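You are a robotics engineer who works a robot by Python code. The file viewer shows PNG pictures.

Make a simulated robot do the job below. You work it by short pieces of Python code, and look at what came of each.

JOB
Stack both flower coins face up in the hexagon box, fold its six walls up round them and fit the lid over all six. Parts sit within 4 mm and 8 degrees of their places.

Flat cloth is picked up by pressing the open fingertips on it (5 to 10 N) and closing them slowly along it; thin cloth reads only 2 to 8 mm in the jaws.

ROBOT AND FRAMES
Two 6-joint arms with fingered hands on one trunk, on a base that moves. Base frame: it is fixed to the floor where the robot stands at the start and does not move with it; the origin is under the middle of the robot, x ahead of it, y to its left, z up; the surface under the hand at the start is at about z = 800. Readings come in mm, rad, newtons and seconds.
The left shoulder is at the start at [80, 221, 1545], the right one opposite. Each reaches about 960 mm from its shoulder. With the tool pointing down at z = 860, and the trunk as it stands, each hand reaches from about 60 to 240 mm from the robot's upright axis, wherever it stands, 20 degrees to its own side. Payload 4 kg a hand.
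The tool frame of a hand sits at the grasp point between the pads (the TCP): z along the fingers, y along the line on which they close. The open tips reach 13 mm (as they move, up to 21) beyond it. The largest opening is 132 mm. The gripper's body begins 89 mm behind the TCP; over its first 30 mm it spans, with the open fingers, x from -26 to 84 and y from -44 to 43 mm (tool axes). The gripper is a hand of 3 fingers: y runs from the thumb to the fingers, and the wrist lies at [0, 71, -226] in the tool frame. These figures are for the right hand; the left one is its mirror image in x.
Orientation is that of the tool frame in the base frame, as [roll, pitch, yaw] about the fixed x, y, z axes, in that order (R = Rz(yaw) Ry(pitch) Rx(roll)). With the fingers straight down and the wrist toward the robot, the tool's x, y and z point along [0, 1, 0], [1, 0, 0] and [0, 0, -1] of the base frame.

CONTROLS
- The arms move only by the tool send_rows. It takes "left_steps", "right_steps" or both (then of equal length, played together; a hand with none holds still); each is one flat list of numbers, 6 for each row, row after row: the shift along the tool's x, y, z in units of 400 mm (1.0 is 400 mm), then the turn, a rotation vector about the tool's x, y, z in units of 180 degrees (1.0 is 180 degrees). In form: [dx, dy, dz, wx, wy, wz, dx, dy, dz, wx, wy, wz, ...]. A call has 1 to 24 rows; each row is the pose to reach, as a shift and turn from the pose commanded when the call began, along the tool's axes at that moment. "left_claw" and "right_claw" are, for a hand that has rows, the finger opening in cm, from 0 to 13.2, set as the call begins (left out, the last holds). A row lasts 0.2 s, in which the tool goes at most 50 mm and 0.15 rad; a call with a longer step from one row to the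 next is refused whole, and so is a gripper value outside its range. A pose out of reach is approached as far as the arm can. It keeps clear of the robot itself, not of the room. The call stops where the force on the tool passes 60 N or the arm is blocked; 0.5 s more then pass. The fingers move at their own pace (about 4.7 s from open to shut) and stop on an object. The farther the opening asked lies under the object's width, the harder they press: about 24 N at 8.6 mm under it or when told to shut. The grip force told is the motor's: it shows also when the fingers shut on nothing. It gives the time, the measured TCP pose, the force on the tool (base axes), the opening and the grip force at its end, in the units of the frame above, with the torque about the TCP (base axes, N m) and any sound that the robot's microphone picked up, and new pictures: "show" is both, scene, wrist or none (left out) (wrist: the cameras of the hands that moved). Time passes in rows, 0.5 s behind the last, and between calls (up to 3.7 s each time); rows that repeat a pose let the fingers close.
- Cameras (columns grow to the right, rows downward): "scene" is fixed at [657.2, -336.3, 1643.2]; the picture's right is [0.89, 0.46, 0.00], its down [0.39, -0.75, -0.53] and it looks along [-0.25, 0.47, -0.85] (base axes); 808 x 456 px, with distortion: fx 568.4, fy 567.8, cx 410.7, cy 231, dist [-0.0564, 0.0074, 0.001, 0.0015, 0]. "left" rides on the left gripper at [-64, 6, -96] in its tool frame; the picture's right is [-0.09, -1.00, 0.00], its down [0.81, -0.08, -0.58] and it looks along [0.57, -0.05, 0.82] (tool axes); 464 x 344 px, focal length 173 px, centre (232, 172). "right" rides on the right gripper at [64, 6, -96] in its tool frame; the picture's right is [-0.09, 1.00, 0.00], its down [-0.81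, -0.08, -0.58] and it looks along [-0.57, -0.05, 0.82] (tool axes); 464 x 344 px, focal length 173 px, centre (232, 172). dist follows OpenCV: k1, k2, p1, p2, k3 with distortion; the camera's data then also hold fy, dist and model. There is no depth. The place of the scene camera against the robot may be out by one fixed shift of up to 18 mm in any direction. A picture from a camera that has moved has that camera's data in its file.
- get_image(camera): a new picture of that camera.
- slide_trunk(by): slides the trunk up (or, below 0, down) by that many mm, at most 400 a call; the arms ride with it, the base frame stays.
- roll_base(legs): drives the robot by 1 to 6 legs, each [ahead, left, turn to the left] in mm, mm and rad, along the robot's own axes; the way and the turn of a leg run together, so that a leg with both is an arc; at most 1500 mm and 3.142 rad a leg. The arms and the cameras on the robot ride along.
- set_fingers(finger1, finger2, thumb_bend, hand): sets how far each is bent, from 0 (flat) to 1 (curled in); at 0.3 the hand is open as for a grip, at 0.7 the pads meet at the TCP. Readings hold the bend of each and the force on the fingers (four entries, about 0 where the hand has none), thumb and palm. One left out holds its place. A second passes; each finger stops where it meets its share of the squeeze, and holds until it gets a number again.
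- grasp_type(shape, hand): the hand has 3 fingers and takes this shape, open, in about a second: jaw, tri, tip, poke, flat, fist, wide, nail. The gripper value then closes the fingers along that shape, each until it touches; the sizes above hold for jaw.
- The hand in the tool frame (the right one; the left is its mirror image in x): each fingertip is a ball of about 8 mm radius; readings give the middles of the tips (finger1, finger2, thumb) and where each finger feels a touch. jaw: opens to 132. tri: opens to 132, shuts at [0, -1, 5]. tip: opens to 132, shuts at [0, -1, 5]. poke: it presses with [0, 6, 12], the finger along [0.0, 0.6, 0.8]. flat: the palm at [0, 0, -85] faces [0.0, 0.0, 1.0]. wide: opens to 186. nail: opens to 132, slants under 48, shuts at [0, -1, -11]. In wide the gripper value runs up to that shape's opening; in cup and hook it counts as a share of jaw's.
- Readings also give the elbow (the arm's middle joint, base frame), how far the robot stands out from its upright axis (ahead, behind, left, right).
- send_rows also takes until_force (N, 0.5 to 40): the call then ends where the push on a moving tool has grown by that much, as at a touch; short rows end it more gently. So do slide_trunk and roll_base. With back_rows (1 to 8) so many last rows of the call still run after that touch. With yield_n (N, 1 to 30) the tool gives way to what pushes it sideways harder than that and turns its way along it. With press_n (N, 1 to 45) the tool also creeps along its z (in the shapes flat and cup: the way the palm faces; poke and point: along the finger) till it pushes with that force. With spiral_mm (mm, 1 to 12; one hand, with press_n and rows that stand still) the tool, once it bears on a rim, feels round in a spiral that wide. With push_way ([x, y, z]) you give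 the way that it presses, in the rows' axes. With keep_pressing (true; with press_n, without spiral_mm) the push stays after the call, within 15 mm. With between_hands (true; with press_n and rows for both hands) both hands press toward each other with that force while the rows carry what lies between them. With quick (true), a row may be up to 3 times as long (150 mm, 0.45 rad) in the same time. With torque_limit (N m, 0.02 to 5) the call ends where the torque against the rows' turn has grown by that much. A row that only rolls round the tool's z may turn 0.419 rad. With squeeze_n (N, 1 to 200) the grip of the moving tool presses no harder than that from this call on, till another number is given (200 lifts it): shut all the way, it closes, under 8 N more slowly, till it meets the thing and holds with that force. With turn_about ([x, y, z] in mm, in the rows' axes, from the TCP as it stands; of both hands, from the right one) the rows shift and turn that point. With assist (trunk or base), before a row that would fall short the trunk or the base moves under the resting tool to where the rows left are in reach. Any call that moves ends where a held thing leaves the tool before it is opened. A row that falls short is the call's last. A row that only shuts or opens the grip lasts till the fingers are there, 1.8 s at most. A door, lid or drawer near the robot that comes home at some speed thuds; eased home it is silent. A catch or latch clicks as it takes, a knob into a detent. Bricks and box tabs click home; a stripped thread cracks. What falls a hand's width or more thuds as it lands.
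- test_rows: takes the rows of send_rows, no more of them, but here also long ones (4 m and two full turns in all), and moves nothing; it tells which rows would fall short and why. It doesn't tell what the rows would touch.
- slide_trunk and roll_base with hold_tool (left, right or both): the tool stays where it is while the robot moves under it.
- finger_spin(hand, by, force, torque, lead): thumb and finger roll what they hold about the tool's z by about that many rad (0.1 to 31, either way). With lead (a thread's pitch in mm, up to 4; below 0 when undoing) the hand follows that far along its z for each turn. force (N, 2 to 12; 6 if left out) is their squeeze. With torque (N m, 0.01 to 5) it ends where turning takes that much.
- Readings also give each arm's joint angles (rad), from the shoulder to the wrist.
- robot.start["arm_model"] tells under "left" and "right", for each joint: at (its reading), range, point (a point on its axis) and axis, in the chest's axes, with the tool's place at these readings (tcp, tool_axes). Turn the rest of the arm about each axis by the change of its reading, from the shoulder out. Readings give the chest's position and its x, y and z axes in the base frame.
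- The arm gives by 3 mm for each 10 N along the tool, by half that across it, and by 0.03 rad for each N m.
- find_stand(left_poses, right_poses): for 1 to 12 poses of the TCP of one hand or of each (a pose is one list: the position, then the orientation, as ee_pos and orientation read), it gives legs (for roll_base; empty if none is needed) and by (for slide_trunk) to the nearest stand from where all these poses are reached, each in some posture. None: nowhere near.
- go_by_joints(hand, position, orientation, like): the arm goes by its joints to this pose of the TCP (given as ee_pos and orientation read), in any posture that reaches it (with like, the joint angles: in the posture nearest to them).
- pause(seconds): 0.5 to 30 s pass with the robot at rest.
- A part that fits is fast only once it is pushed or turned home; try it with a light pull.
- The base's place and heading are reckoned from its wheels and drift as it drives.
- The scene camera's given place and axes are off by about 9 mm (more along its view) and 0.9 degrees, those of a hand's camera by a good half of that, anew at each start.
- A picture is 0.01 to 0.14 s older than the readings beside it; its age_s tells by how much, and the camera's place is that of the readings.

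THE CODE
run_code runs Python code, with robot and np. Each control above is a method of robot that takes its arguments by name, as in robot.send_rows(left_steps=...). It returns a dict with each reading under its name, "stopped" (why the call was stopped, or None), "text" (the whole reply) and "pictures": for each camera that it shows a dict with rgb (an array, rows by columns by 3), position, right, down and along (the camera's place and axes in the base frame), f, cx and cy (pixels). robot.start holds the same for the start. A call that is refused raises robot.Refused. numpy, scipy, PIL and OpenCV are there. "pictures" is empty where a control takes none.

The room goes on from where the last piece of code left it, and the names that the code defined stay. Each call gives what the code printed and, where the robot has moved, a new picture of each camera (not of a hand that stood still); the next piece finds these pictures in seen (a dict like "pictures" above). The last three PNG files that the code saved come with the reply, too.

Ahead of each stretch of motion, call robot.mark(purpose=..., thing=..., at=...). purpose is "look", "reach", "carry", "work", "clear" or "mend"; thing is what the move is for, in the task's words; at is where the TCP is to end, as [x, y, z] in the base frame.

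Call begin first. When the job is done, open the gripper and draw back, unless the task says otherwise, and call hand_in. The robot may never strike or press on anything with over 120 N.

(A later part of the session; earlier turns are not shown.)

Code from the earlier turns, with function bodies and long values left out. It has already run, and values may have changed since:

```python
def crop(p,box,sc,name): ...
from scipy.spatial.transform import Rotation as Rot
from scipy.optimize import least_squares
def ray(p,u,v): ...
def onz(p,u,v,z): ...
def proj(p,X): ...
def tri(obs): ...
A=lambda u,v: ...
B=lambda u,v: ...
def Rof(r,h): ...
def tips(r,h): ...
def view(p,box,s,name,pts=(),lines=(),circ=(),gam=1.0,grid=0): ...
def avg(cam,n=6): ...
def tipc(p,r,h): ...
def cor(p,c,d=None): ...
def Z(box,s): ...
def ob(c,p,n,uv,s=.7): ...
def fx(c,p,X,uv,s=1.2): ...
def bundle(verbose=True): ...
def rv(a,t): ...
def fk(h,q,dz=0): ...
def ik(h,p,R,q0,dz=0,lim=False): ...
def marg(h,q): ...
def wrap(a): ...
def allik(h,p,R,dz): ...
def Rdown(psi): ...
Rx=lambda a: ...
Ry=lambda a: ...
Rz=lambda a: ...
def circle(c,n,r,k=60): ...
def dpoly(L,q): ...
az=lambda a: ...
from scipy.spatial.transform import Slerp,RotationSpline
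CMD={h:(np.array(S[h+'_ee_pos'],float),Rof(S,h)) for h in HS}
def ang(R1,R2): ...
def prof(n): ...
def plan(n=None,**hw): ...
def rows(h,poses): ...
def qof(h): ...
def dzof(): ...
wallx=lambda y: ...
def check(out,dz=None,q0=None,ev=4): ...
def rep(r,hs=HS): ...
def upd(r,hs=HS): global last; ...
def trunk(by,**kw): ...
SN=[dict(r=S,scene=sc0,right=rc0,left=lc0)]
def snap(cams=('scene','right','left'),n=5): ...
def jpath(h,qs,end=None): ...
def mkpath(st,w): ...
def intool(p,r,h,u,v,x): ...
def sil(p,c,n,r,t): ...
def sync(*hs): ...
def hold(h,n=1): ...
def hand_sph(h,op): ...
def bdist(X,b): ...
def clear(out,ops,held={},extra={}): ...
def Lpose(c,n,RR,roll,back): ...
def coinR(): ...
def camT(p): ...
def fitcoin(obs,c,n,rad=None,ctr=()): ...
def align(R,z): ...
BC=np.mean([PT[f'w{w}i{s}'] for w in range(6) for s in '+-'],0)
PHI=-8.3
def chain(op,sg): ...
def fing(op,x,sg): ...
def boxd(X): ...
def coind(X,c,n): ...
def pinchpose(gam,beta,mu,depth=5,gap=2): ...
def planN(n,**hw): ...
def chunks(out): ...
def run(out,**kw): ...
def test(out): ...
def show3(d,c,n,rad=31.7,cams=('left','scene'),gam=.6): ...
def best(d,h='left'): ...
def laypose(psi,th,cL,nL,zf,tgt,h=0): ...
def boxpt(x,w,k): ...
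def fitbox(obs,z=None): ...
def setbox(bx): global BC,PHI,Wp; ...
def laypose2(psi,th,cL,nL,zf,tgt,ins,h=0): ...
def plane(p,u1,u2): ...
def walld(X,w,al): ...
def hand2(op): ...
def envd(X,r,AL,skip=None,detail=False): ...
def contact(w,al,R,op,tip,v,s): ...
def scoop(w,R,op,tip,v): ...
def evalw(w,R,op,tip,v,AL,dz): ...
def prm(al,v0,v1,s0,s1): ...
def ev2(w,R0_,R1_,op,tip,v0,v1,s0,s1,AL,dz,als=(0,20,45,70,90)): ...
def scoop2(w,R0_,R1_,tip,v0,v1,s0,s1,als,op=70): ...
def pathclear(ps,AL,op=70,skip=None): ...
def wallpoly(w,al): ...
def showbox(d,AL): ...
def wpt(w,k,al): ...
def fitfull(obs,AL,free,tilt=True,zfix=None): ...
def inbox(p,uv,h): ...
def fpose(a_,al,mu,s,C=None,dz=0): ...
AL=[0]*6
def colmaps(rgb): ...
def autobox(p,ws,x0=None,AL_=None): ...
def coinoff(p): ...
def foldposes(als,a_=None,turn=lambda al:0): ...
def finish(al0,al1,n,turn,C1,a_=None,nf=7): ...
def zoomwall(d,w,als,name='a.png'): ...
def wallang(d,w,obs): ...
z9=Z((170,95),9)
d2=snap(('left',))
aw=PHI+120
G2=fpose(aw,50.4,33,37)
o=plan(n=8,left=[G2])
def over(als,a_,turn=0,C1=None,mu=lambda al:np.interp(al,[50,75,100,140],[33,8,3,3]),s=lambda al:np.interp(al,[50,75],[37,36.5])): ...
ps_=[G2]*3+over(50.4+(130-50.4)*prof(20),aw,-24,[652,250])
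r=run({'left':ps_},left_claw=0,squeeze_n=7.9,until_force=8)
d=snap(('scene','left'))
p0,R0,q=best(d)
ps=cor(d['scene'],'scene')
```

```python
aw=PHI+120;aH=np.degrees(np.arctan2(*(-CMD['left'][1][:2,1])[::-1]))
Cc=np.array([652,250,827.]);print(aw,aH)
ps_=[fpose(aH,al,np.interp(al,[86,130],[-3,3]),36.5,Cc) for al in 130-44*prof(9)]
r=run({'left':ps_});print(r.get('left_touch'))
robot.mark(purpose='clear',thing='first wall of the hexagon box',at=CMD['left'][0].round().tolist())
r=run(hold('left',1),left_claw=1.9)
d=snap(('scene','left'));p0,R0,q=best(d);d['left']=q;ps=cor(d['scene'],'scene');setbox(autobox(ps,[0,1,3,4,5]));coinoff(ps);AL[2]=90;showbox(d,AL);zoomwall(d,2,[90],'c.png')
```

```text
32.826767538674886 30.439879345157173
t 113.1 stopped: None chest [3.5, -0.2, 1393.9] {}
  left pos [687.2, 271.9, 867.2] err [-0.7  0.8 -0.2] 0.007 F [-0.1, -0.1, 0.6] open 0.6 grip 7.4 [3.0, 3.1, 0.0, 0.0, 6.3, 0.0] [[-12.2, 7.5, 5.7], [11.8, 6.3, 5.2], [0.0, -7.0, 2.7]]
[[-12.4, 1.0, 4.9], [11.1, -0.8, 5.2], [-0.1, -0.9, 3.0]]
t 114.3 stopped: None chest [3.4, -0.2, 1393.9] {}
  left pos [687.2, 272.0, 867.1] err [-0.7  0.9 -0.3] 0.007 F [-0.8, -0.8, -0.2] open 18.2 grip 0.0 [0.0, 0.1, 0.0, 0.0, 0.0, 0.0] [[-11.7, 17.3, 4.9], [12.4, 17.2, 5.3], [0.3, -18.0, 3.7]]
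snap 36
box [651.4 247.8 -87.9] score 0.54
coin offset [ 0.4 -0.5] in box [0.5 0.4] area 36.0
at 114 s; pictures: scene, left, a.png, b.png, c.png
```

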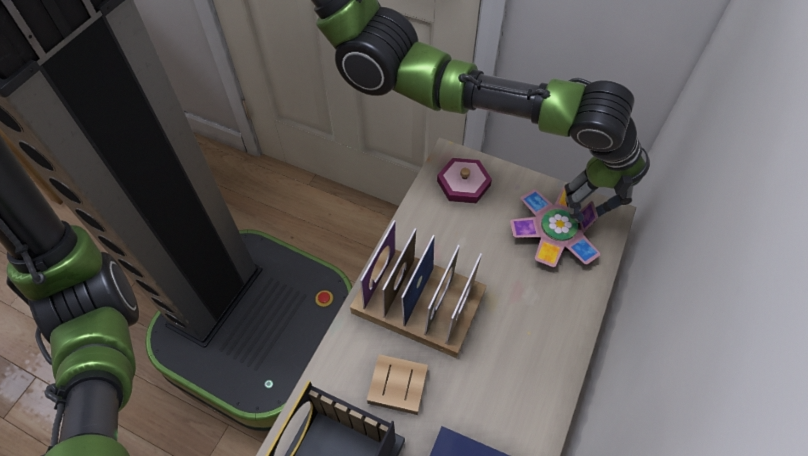

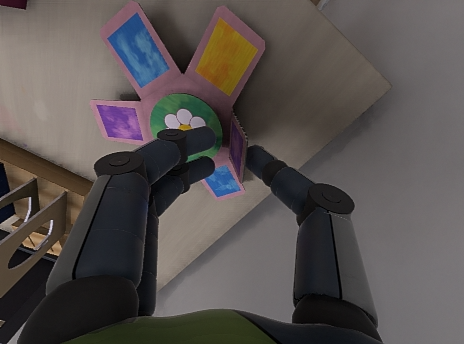

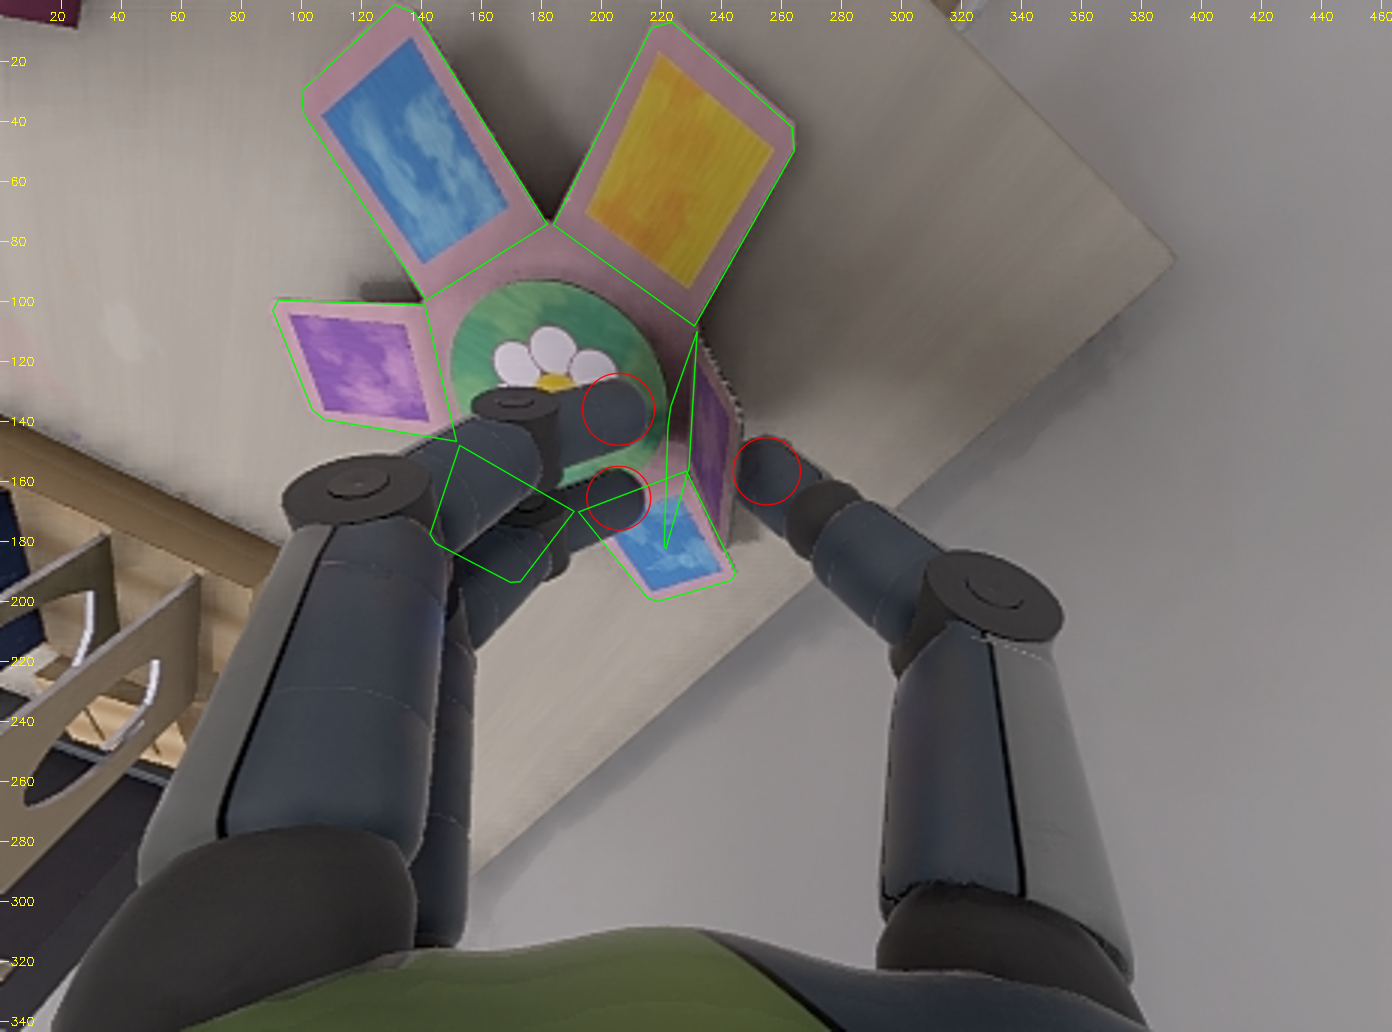

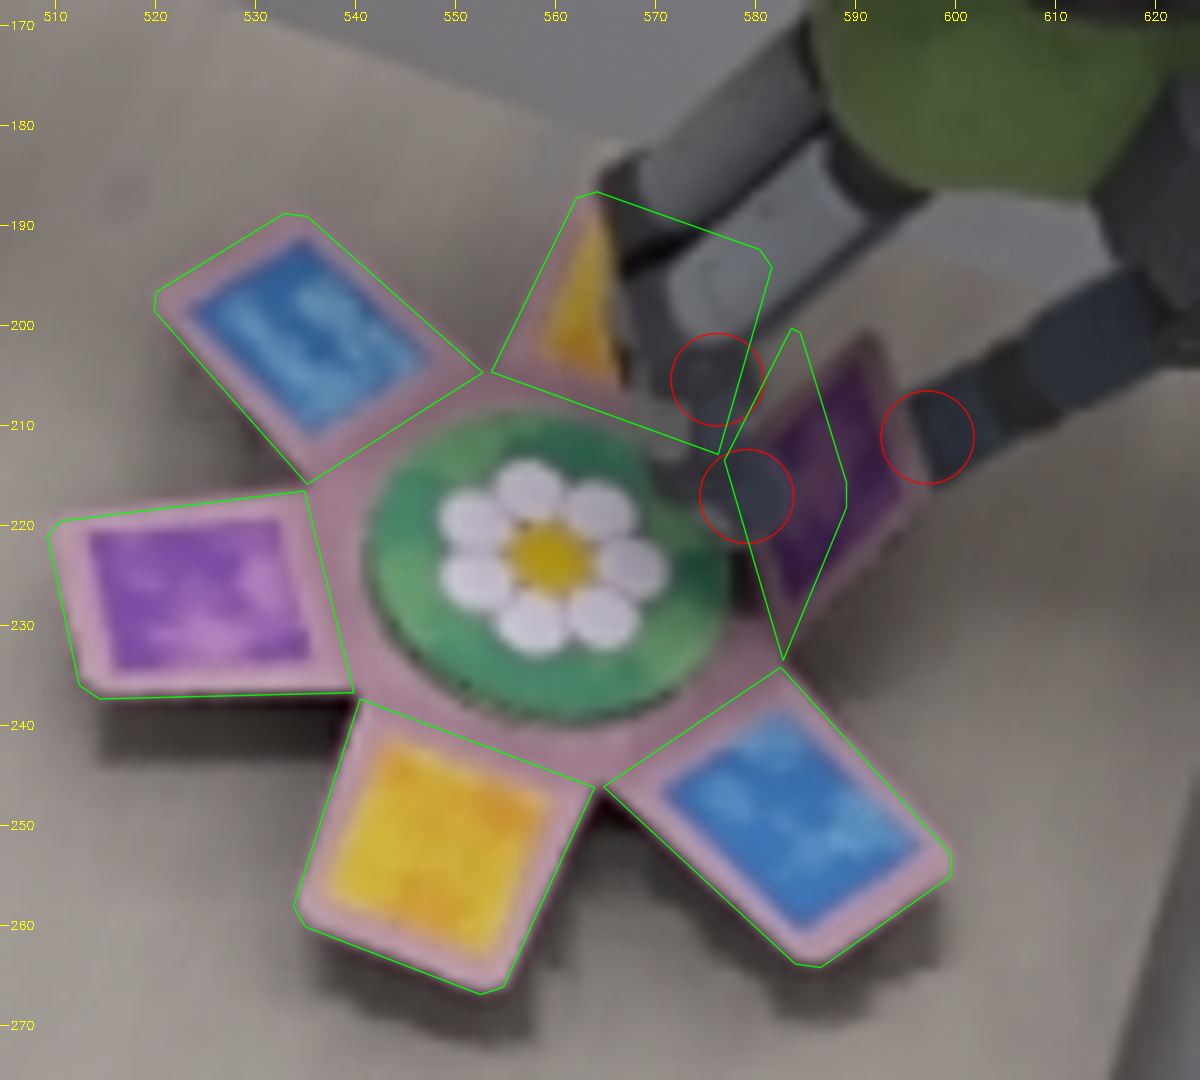

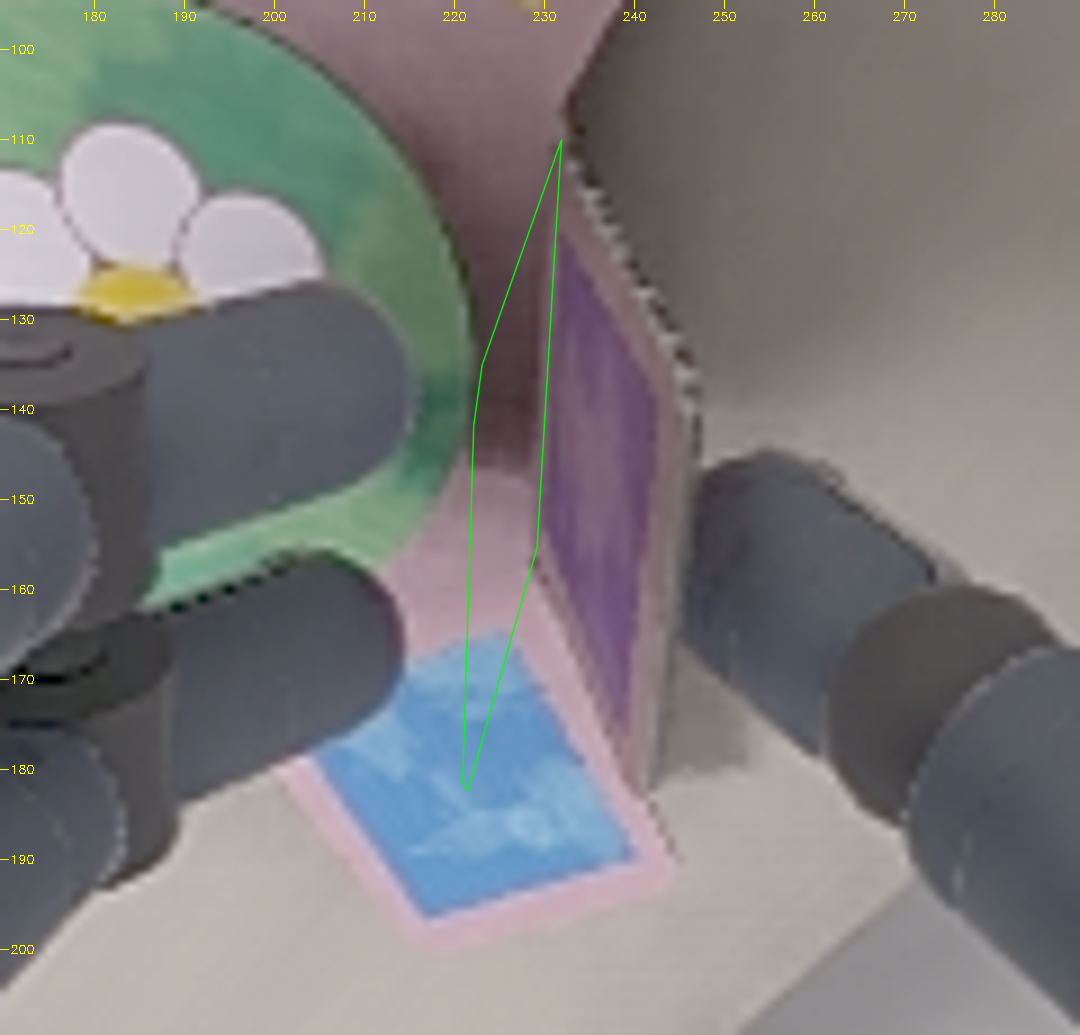

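```python
wallang(d,2,[('o+',z9(660,398)),('o-',z9(625,752))])
r=run(hold('left',1),left_claw=4.2)
d=snap(('scene','left'));p0,R0,q=best(d);d['left']=q;ps=cor(d['scene'],'scene');setbox(autobox(ps,[0,1,3,4,5]));coinoff(ps);zoomwall(d,2,[70])
```

```text
wall 2 angle [72.8] [ 0.   0.6 -0.1 -1.1]
t 115.2 stopped: None chest [3.4, -0.3, 1393.9] {}
  left pos [687.2, 272.0, 867.1] err [-0.7  0.9 -0.3] 0.007 F [0.3, -0.2, 0.8] open 40.6 grip 0.0 [0.0, 0.0, 0.1, 0.0, 0.0, 0.1] [[-10.9, 28.8, 5.4], [12.1, 28.1, 4.4], [0.5, -30.2, 4.1]]
snap 37
box [651.4 247.8 -88. ] score 0.50
coin offset [ 0.4 -0.4] in box [0.4 0.4] area 36.0
at 115 s; pictures: scene, left, a.png
```

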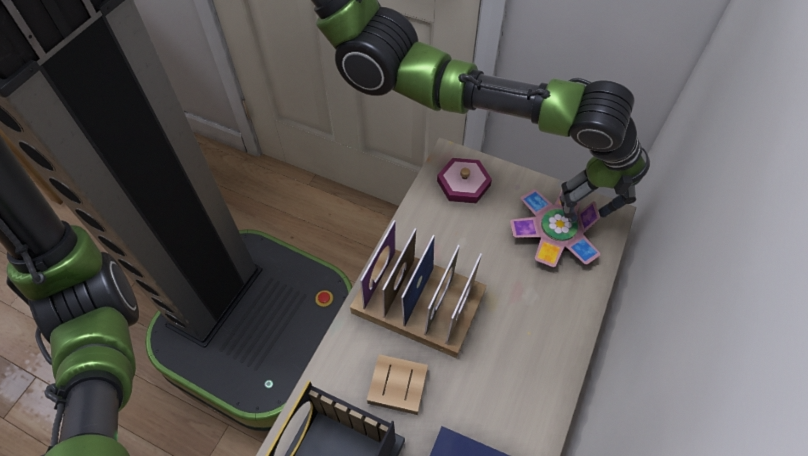

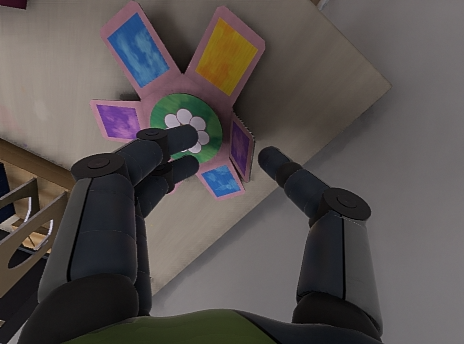

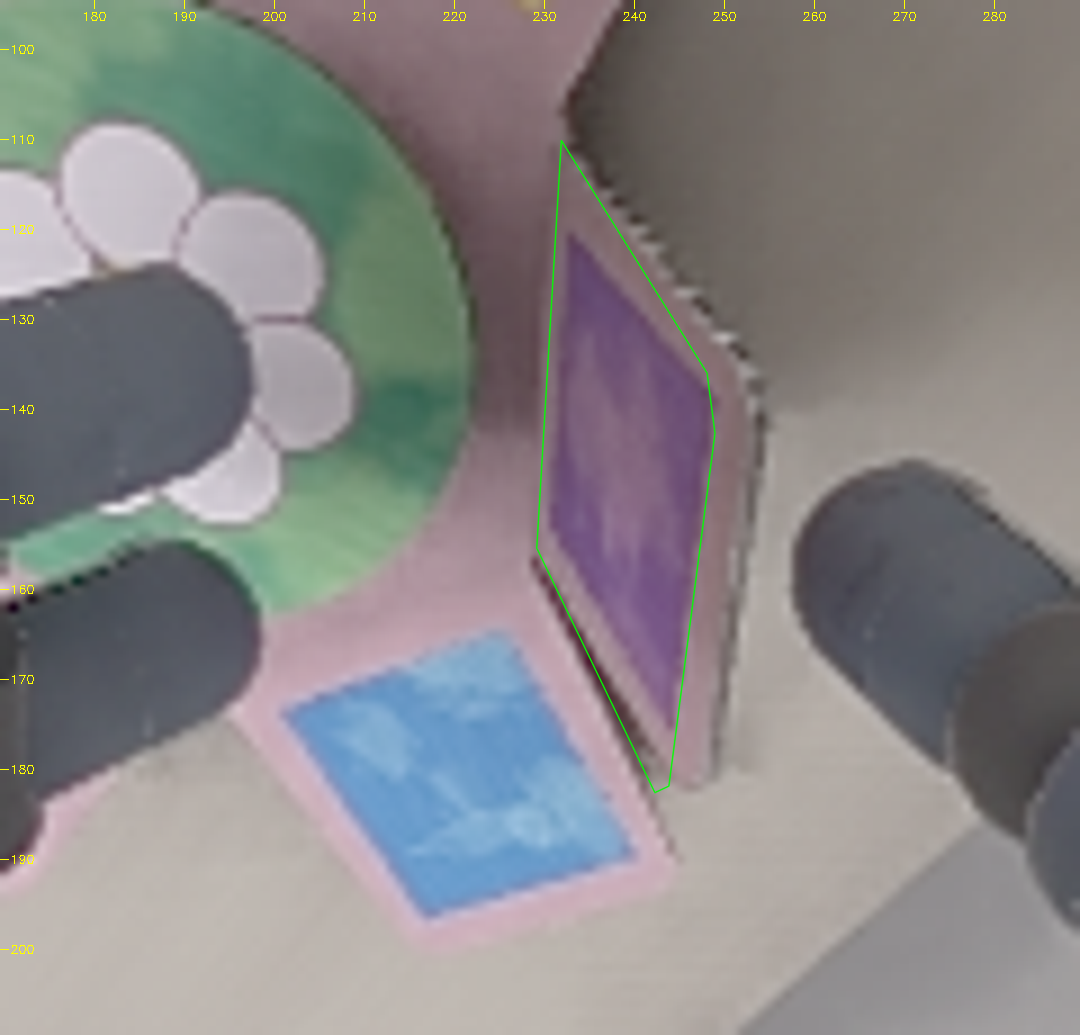

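```python
AL[2]=wallang(d,2,[('o+',z9(718,396)),('o-',z9(672,750))]);aw=PHI+120
G2=fpose(aw,66.5,18,36.5);clear({'left':[G2]},dict(left=30,right=18))
robot.mark(purpose='work',thing='first wall of the hexagon box',at=fpose(aw,131,3,36.5)[0].round().tolist())
o=plan(n=4,left=[G2]);ps_=o['left']+[G2]*5+[fpose(aw,al,np.interp(al,[66,85,100],[18,6,3]),36.5) for al in 66.5+64.5*prof(12)]
clear({'left':ps_},dict(left=10,right=18))
r=run({'left':ps_[:9]},left_claw=0,squeeze_n=8)
if r['left_opening']>6:r=run(hold('left',1),left_claw=0)
r=run({'left':ps_[9:]});print(r.get('left_touch'))
dA=snap(('scene','left'));dA['left']=best(dA)[2]
r=robot.pause(seconds=20);upd(r,('left',));print(r.get('left_touch'),r['left_mean force'])
dB=snap(('scene','left'));dB['left']=best(dB)[2];setbox(autobox(cor(dB['scene'],'scene'),[0,1,5]))
zoomwall(dA,2,[131],'a.png');zoomwall(dB,2,[131],'b.png')
```

```text
wall 2 angle [67.] [-0.2  0.6  0.1 -1.4]
{'l wall': (13, 0)}
{'l plates': (17, 20), 'l wall': (16, 8)}
t 117.3 stopped: None chest [3.4, -0.3, 1393.9] {}
  left pos [698.2, 276.8, 864.4] err [ 1.5  0.6 -0.1] 0.006 F [0.2, 0.2, -0.6] open 0.0 grip 7.9 [3.5, 3.9, 0.0, 0.0, 7.0, 0.1] [[-12.4, 9.9, 5.6], [12.2, 9.1, 4.7], [-0.4, -4.9, 2.9]]
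t 120.1 stopped: None chest [3.3, -1.0, 1394.8] {}
  left pos [660.0, 254.0, 858.0] err [-1.   0.2  0.7] 0.006 F [-0.8, 0.7, -0.1] open 0.0 grip 8.4 [3.3, 3.7, 0.1, 0.0, 6.9, 0.0] [[-12.0, 9.5, 6.2], [12.2, 9.1, 4.7], [0.4, -4.8, 4.1]]
[[-12.2, 2.6, 5.8], [11.8, 3.3, 5.1], [1.1, 2.5, 4.1]]
snap 38
t 140.1 stopped: None chest [3.3, -1.0, 1394.8] {}
  left pos [660.1, 254.1, 857.9] err [-0.9  0.3  0.6] 0.006 F [0.5, 1.1, 0.7] open 0.0 grip 8.2 [3.2, 4.0, 0.1, 0.0, 7.4, 0.0] [[-12.0, 9.5, 6.2], [12.2, 9.1, 4.7], [0.4, -4.8, 4.1]]
[[-12.3, 3.0, 5.0], [10.4, 2.9, 5.4], [1.1, 0.8, 3.4]] [-0.03, 0.03, 0.06]
snap 39
box [649.2 247.5 -86.2] score 0.60
at 140 s; pictures: scene, left, a.png, b.png
```

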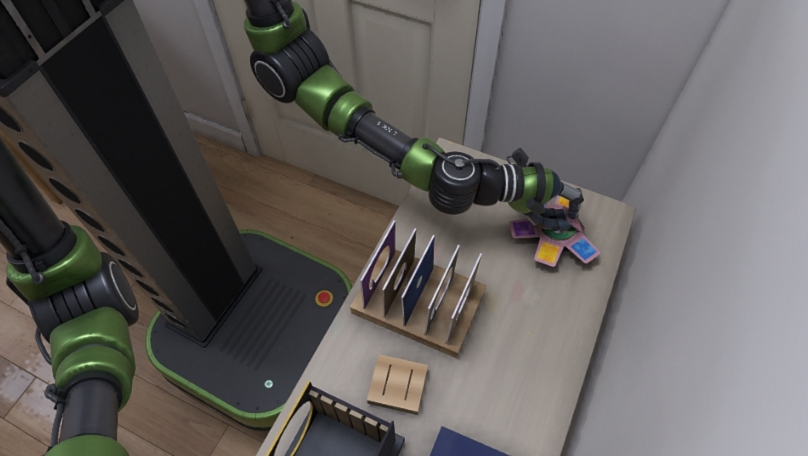

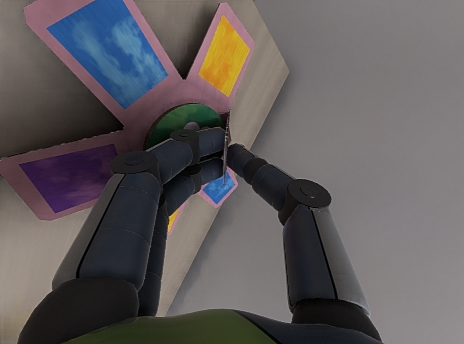

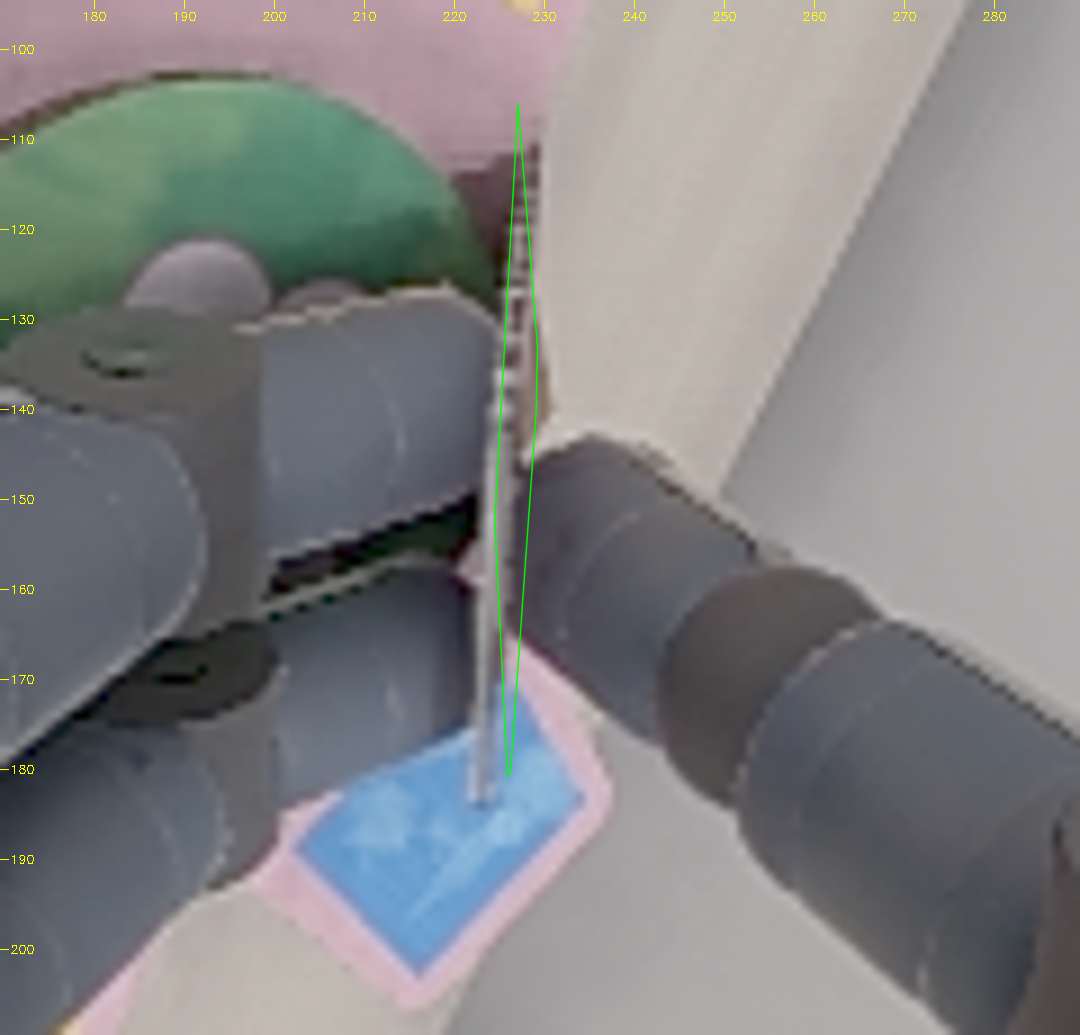

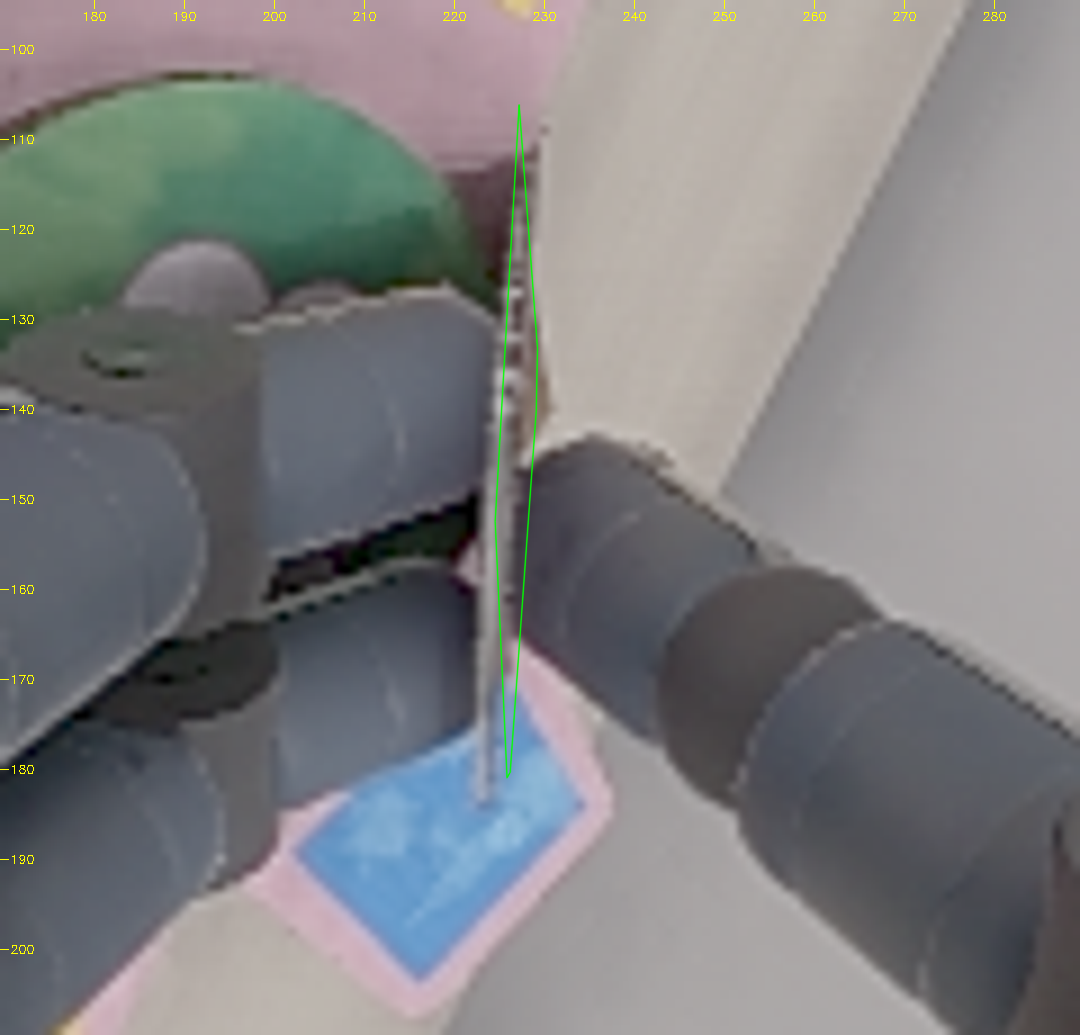

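```python
Cc=np.array([651.4,247.8,827.])
r=run({'left':[fpose(aw,al,np.interp(al,[86,130],[0,3]),36.5,Cc) for al in 131-41*prof(9)]})
robot.mark(purpose='clear',thing='first wall of the hexagon box',at=CMD['left'][0].round().tolist())
r=run(hold('left',1),left_claw=4.6)
d=snap(('scene','left'));p0,R0,q=best(d);d['left']=q;ps=cor(d['scene'],'scene');setbox(autobox(ps,[0,1,4,5]));coinoff(ps);zoomwall(d,2,[70])
```

```text
t 142.3 stopped: None chest [4.2, -1.0, 1393.8] {}
  left pos [683.6, 268.2, 867.6] err [-0.4 -0.   0.1] 0.002 F [-0.4, 0.3, -0.5] open 0.0 grip 8.3 [3.5, 4.0, 0.0, 0.0, 7.4, 0.0] [[-12.0, 9.5, 6.2], [12.2, 9.1, 4.7], [0.4, -4.8, 4.1]]
t 143.7 stopped: None chest [4.2, -1.1, 1393.8] {}
  left pos [683.2, 268.4, 867.3] err [-0.8  0.2 -0.2] 0.004 F [-0.5, -0.2, 1.1] open 44.3 grip 0.0 [0.0, 0.0, 0.0, 0.1, 0.0, 0.0] [[-11.3, 30.8, 5.0], [11.3, 30.9, 5.1], [-0.2, -30.4, 4.0]]
snap 40
box [650.  245.9 -85.9] score 0.62
coin offset [-0.1 -0.3] in box [ 0.3 -0.2] area 35.0
at 144 s; pictures: scene, left, a.png
```

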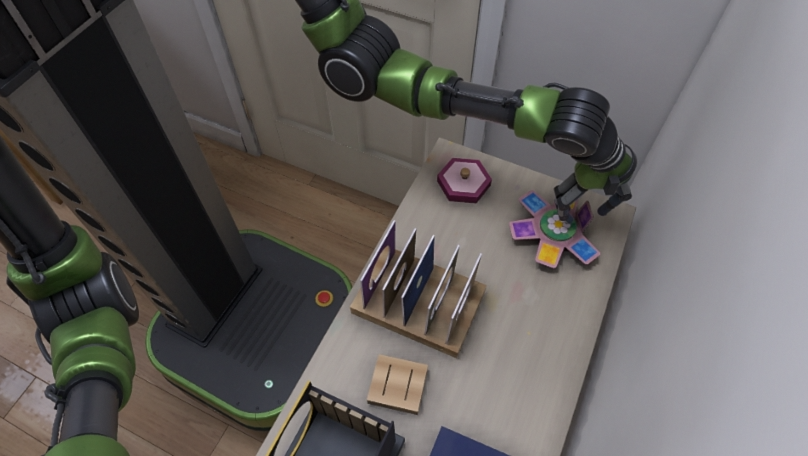

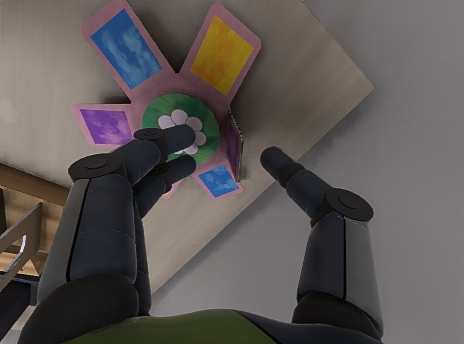

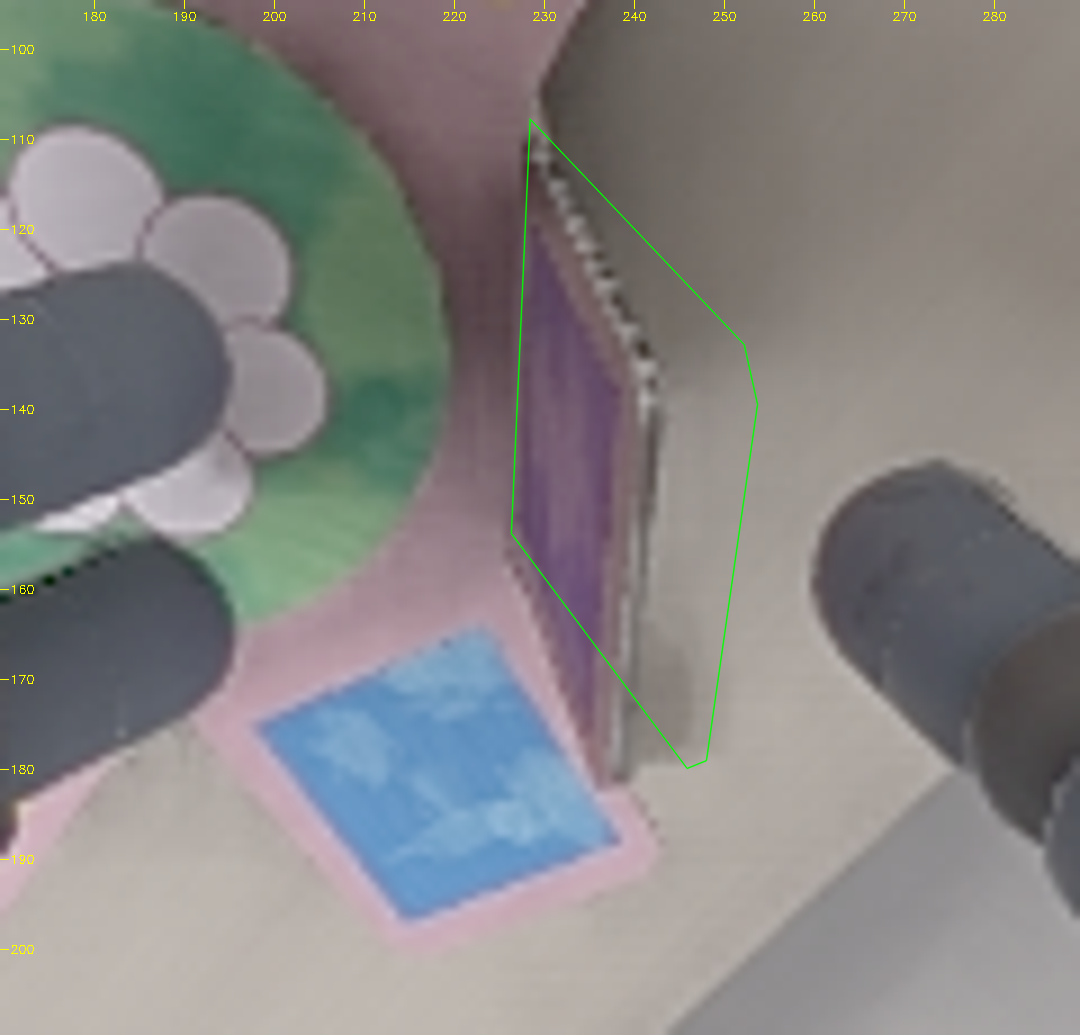

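```python
AL[2]=wallang(d,2,[('o+',z9(622,388)),('o-',z9(588,745))])
zl_=Z((428,148),16);ps=cor(SN[24]['scene'],'scene')
l9=cor(best(SN[9])[2],'left');l11=cor(best(SN[11])[2],'left');l2=cor(SN[2]['left'],'left');z8=Z((384,170),8)
LO=[(ps,k,'t',zl_(*q)) for k,q in[(0,(1022,497)),(1,(824,194)),(2,(388,158)),(3,(148,437)),(4,(342,750)),(5,(793,787))]]+[(ps,k,'b',zl_(*q)) for k,q in[(4,(335,848)),(5,(772,884)),(0,(1005,600)),(3,(143,528))]]
LO+=[(ps,k,'p',zl_(*q)) for k,q in[(0,(937,490)),(1,(768,240)),(2,(430,213)),(3,(240,437)),(4,(395,690)),(5,(753,721))]]
LO+=[(l9,0,'b',z8(563,135)),(l9,0,'t',z8(474,374)),(l9,1,'t',z8(391,697)),(l9,1,'p',z8(582,744)),(l11,1,'t',z8(365,627)),(l11,1,'b',z8(405,465)),(l11,1,'p',z8(535,671))]
def lidpt(x,k,t):
    r_,z_={'t':(x[3],x[2]),'b':(x[4],x[7]),'p':(x[5],x[2]+.4)}[t];return np.r_[x[:2],z_]+r_*az(x[6]+30+60*k)
s=least_squares(lambda x:np.concatenate([proj(p,lidpt(x,k,t))[0]-uv for p,k,t,uv in LO]),[458,272,820,52,52,40,-8,800.5]);LID=s.x;print(LID,s.fun.std(),'apothems',LID[3:5]*.866)
for z in(832,836,840,844):print(onz(ps,*zl_(596,372),z))
print('knob dia',160/16*((np.r_[LID[:2],838]-ps['position'])@ps['along'])/ps['f'])
```

```text
wall 2 angle [80.4] [-0.3 -0.6  0.2 -2. ]
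[464.943 287.242 804.469  46.749  43.391  40.485 -44.707 775.532] 9.88260683938296 apothems [40.485 37.576]
[454.437 278.975 832.   ]
[455.447 275.936 836.   ]
[456.457 272.897 840.   ]
[457.466 269.859 844.   ]
knob dia 18.633195634042508
at 144 s; pictures: none, as the robot has not moved
```

```python
x0=np.array([457,272,820,52,52,40,-7,800.5])
LO2=[(p,min(range(6),key=lambda k:np.linalg.norm(proj(p,lidpt(x0,k,t))[0]-uv)),t,uv) for p,k,t,uv in LO];print([o[1] for o in LO2])
s=least_squares(lambda x:np.concatenate([proj(p,lidpt(x,k,t))[0]-uv for p,k,t,uv in LO2]),x0,loss='soft_l1');LID=s.x;print(LID,s.fun.round(1),'apothems',LID[3:5]*.866)
view(SN[2]['left'],(125,105,200,180),12,'a.png',gam=.7,grid=10,pts=proj(l2,[lidpt(LID,k,t) for k in range(6) for t in 'tb']))
view(SN[25]['right'],(35,255,95,305),16,'b.png',gam=.7,grid=10)
```

```text
[0, 1, 2, 3, 4, 5, 4, 5, 0, 3, 0, 1, 2, 3, 4, 5, 5, 5, 0, 0, 0, 0, 0]
[455.609 276.455 818.706  52.009  52.213  41.108  -8.574 798.463] [ 0.4 -0.1 -0.2 -0.7  0.1 -0.5 -0.  -0.7  0.1  0.   0.1 -0.  -0.1  0.3  0.4  0.3  0.3 -0.1 -0.2  0.1 -0.  -0.2  0.3 -0.1  0.  -0.1 -0.  -0.4  0.1 -0.2 -0.2
 -0.4 -0.4  0.4  0.   0.  -0.3 -0.4 -0.7 -0.2  0.9 -0.   0.9 -0.4  1.  -0.3] apothems [45.039 45.216]
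at 144 s; pictures: a.png, b.png
```

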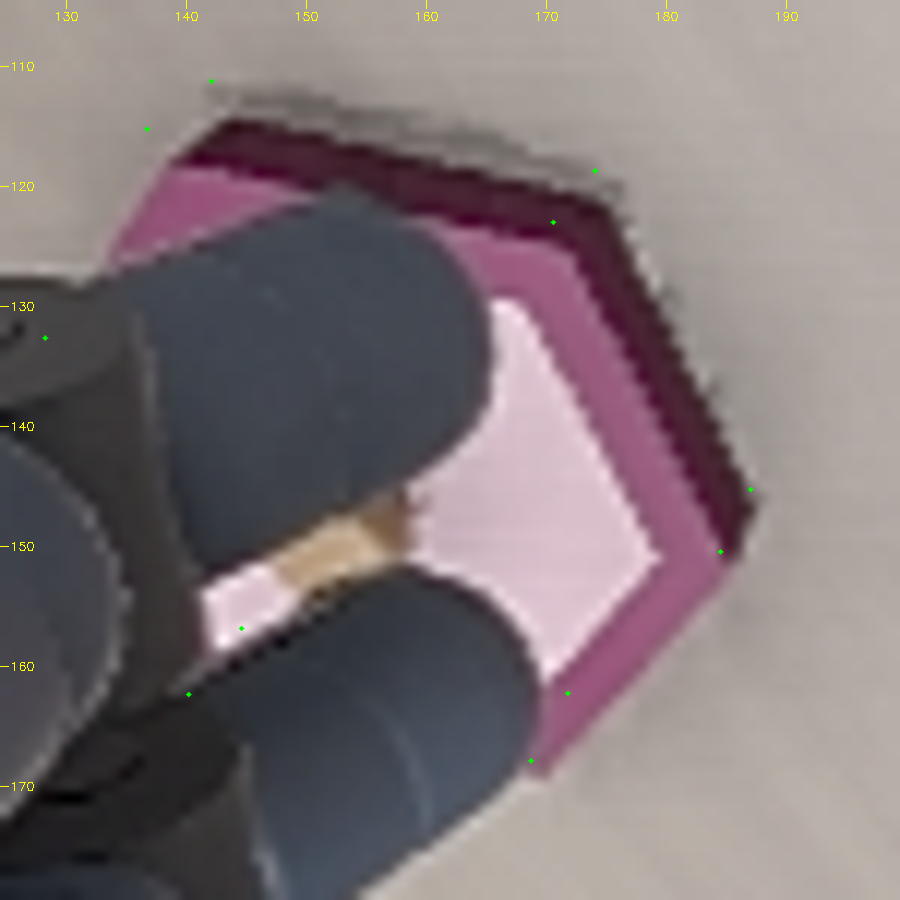

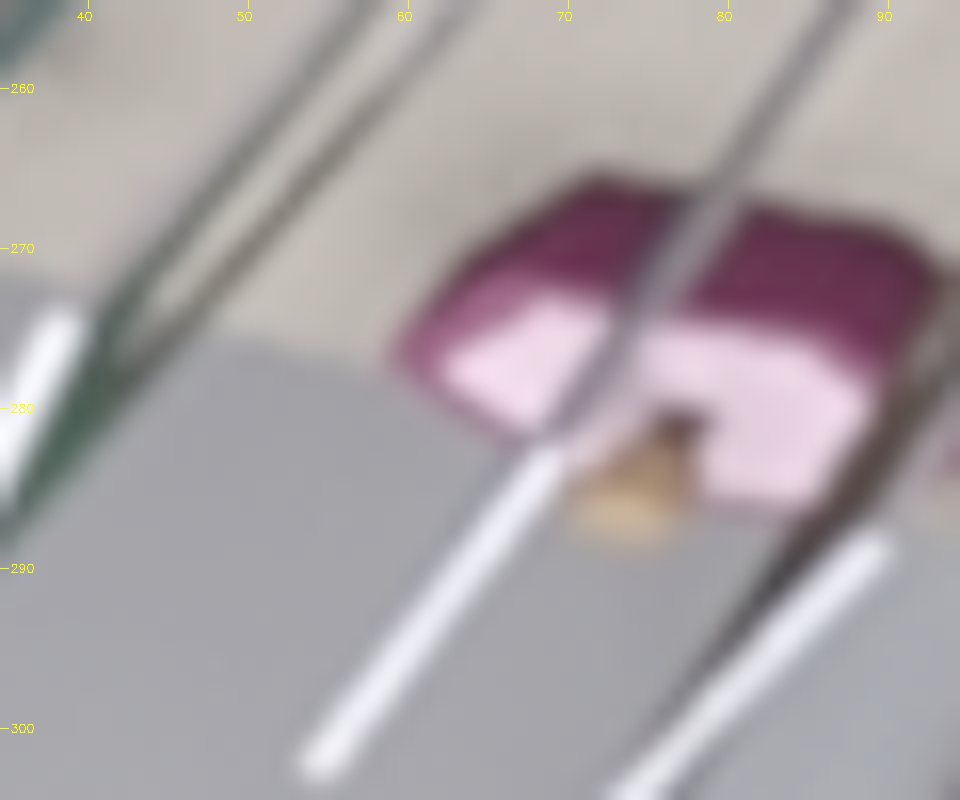

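```python
def approach(w,lift=26):
    a_=PHI+60*w;p0,R0=CMD['left'];Pa,Rf=fpose(a_,0,52,47);Pin=fpose(a_,0,52,33.5)[0];sl=Slerp([0,1],Rot.from_matrix([R0,Rf]))
    mid=np.r_[(p0[:2]*.3+Pa[:2]*.7),p0[2]+lift-8]
    o1=plan(left=[(p0+[0,0,lift],sl(.08).as_matrix()),(mid,sl(.62).as_matrix()),(Pa+[0,0,2],Rf)])['left']
    return o1+[(Pa+(Pin-Pa)*s+[0,0,2*max(0,1-2.5*s)],Rf) for s in prof(4)]
CMD['left']=((p0+CMD['left'][0])/2,R0)
ap=approach(3);m=pathclear(ap,AL,lambda i:max(24,45-5*i));clear({'left':ap},dict(left=30,right=18));check({'left':ap},ev=5)
if m>.5:
    robot.mark(purpose='reach',thing='second wall of the hexagon box',at=ap[-1][0].round().tolist())
    r=run({'left':ap},left_claw=2.5)
    d=snap(('scene','left'));p0,R0,q=best(d);d['left']=q;ps=cor(d['scene'],'scene');setbox(autobox(ps,[0,1,4,5]));coinoff(ps);print(p0-CMD['left'][0]);showbox(d,AL)
```

```text
{'w2': (10.9, 3), 'w3': (3.0, 15), 'table': (3.8, 13), 'base': (13.2, 15)}
{'l wall': (31, 0)}
left 0 [684. 268. 875.] [ 0.02  0.46  1.29 -0.37 -1.17 -2.53] 
left 5 [662. 304. 888.] [ 0.17  0.56  1.21 -0.24 -1.47 -2.21] 
left 10 [644. 333. 836.] [ 0.33  0.63  0.89 -0.04 -1.5  -1.85] 
left 15 [645. 321. 830.] [ 0.32  0.62  0.89 -0.03 -1.5  -1.81] 
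left rows 16 min margin 0.47 wall 13
t 147.3 stopped: None chest [4.2, -0.5, 1393.8] {}
  left pos [644.8, 320.9, 829.5] err [ 0.1  0.3 -0.5] 0.006 F [-0.7, 0.7, 0.3] open 24.7 grip 0.0 [0.0, 0.0, 0.0, 0.0, 0.1, 0.0] [[-11.9, 21.1, 6.0], [12.3, 21.7, 5.7], [0.0, -22.2, 4.3]]
snap 41
box [650.  245.9 -85.9] score 0.61
coin offset [-0.3 -0.4] in box [ 0.4 -0.3] area 34.0
[ 0.359  0.843 -0.22 ]
at 147 s; pictures: scene, left, a.png, b.png
```

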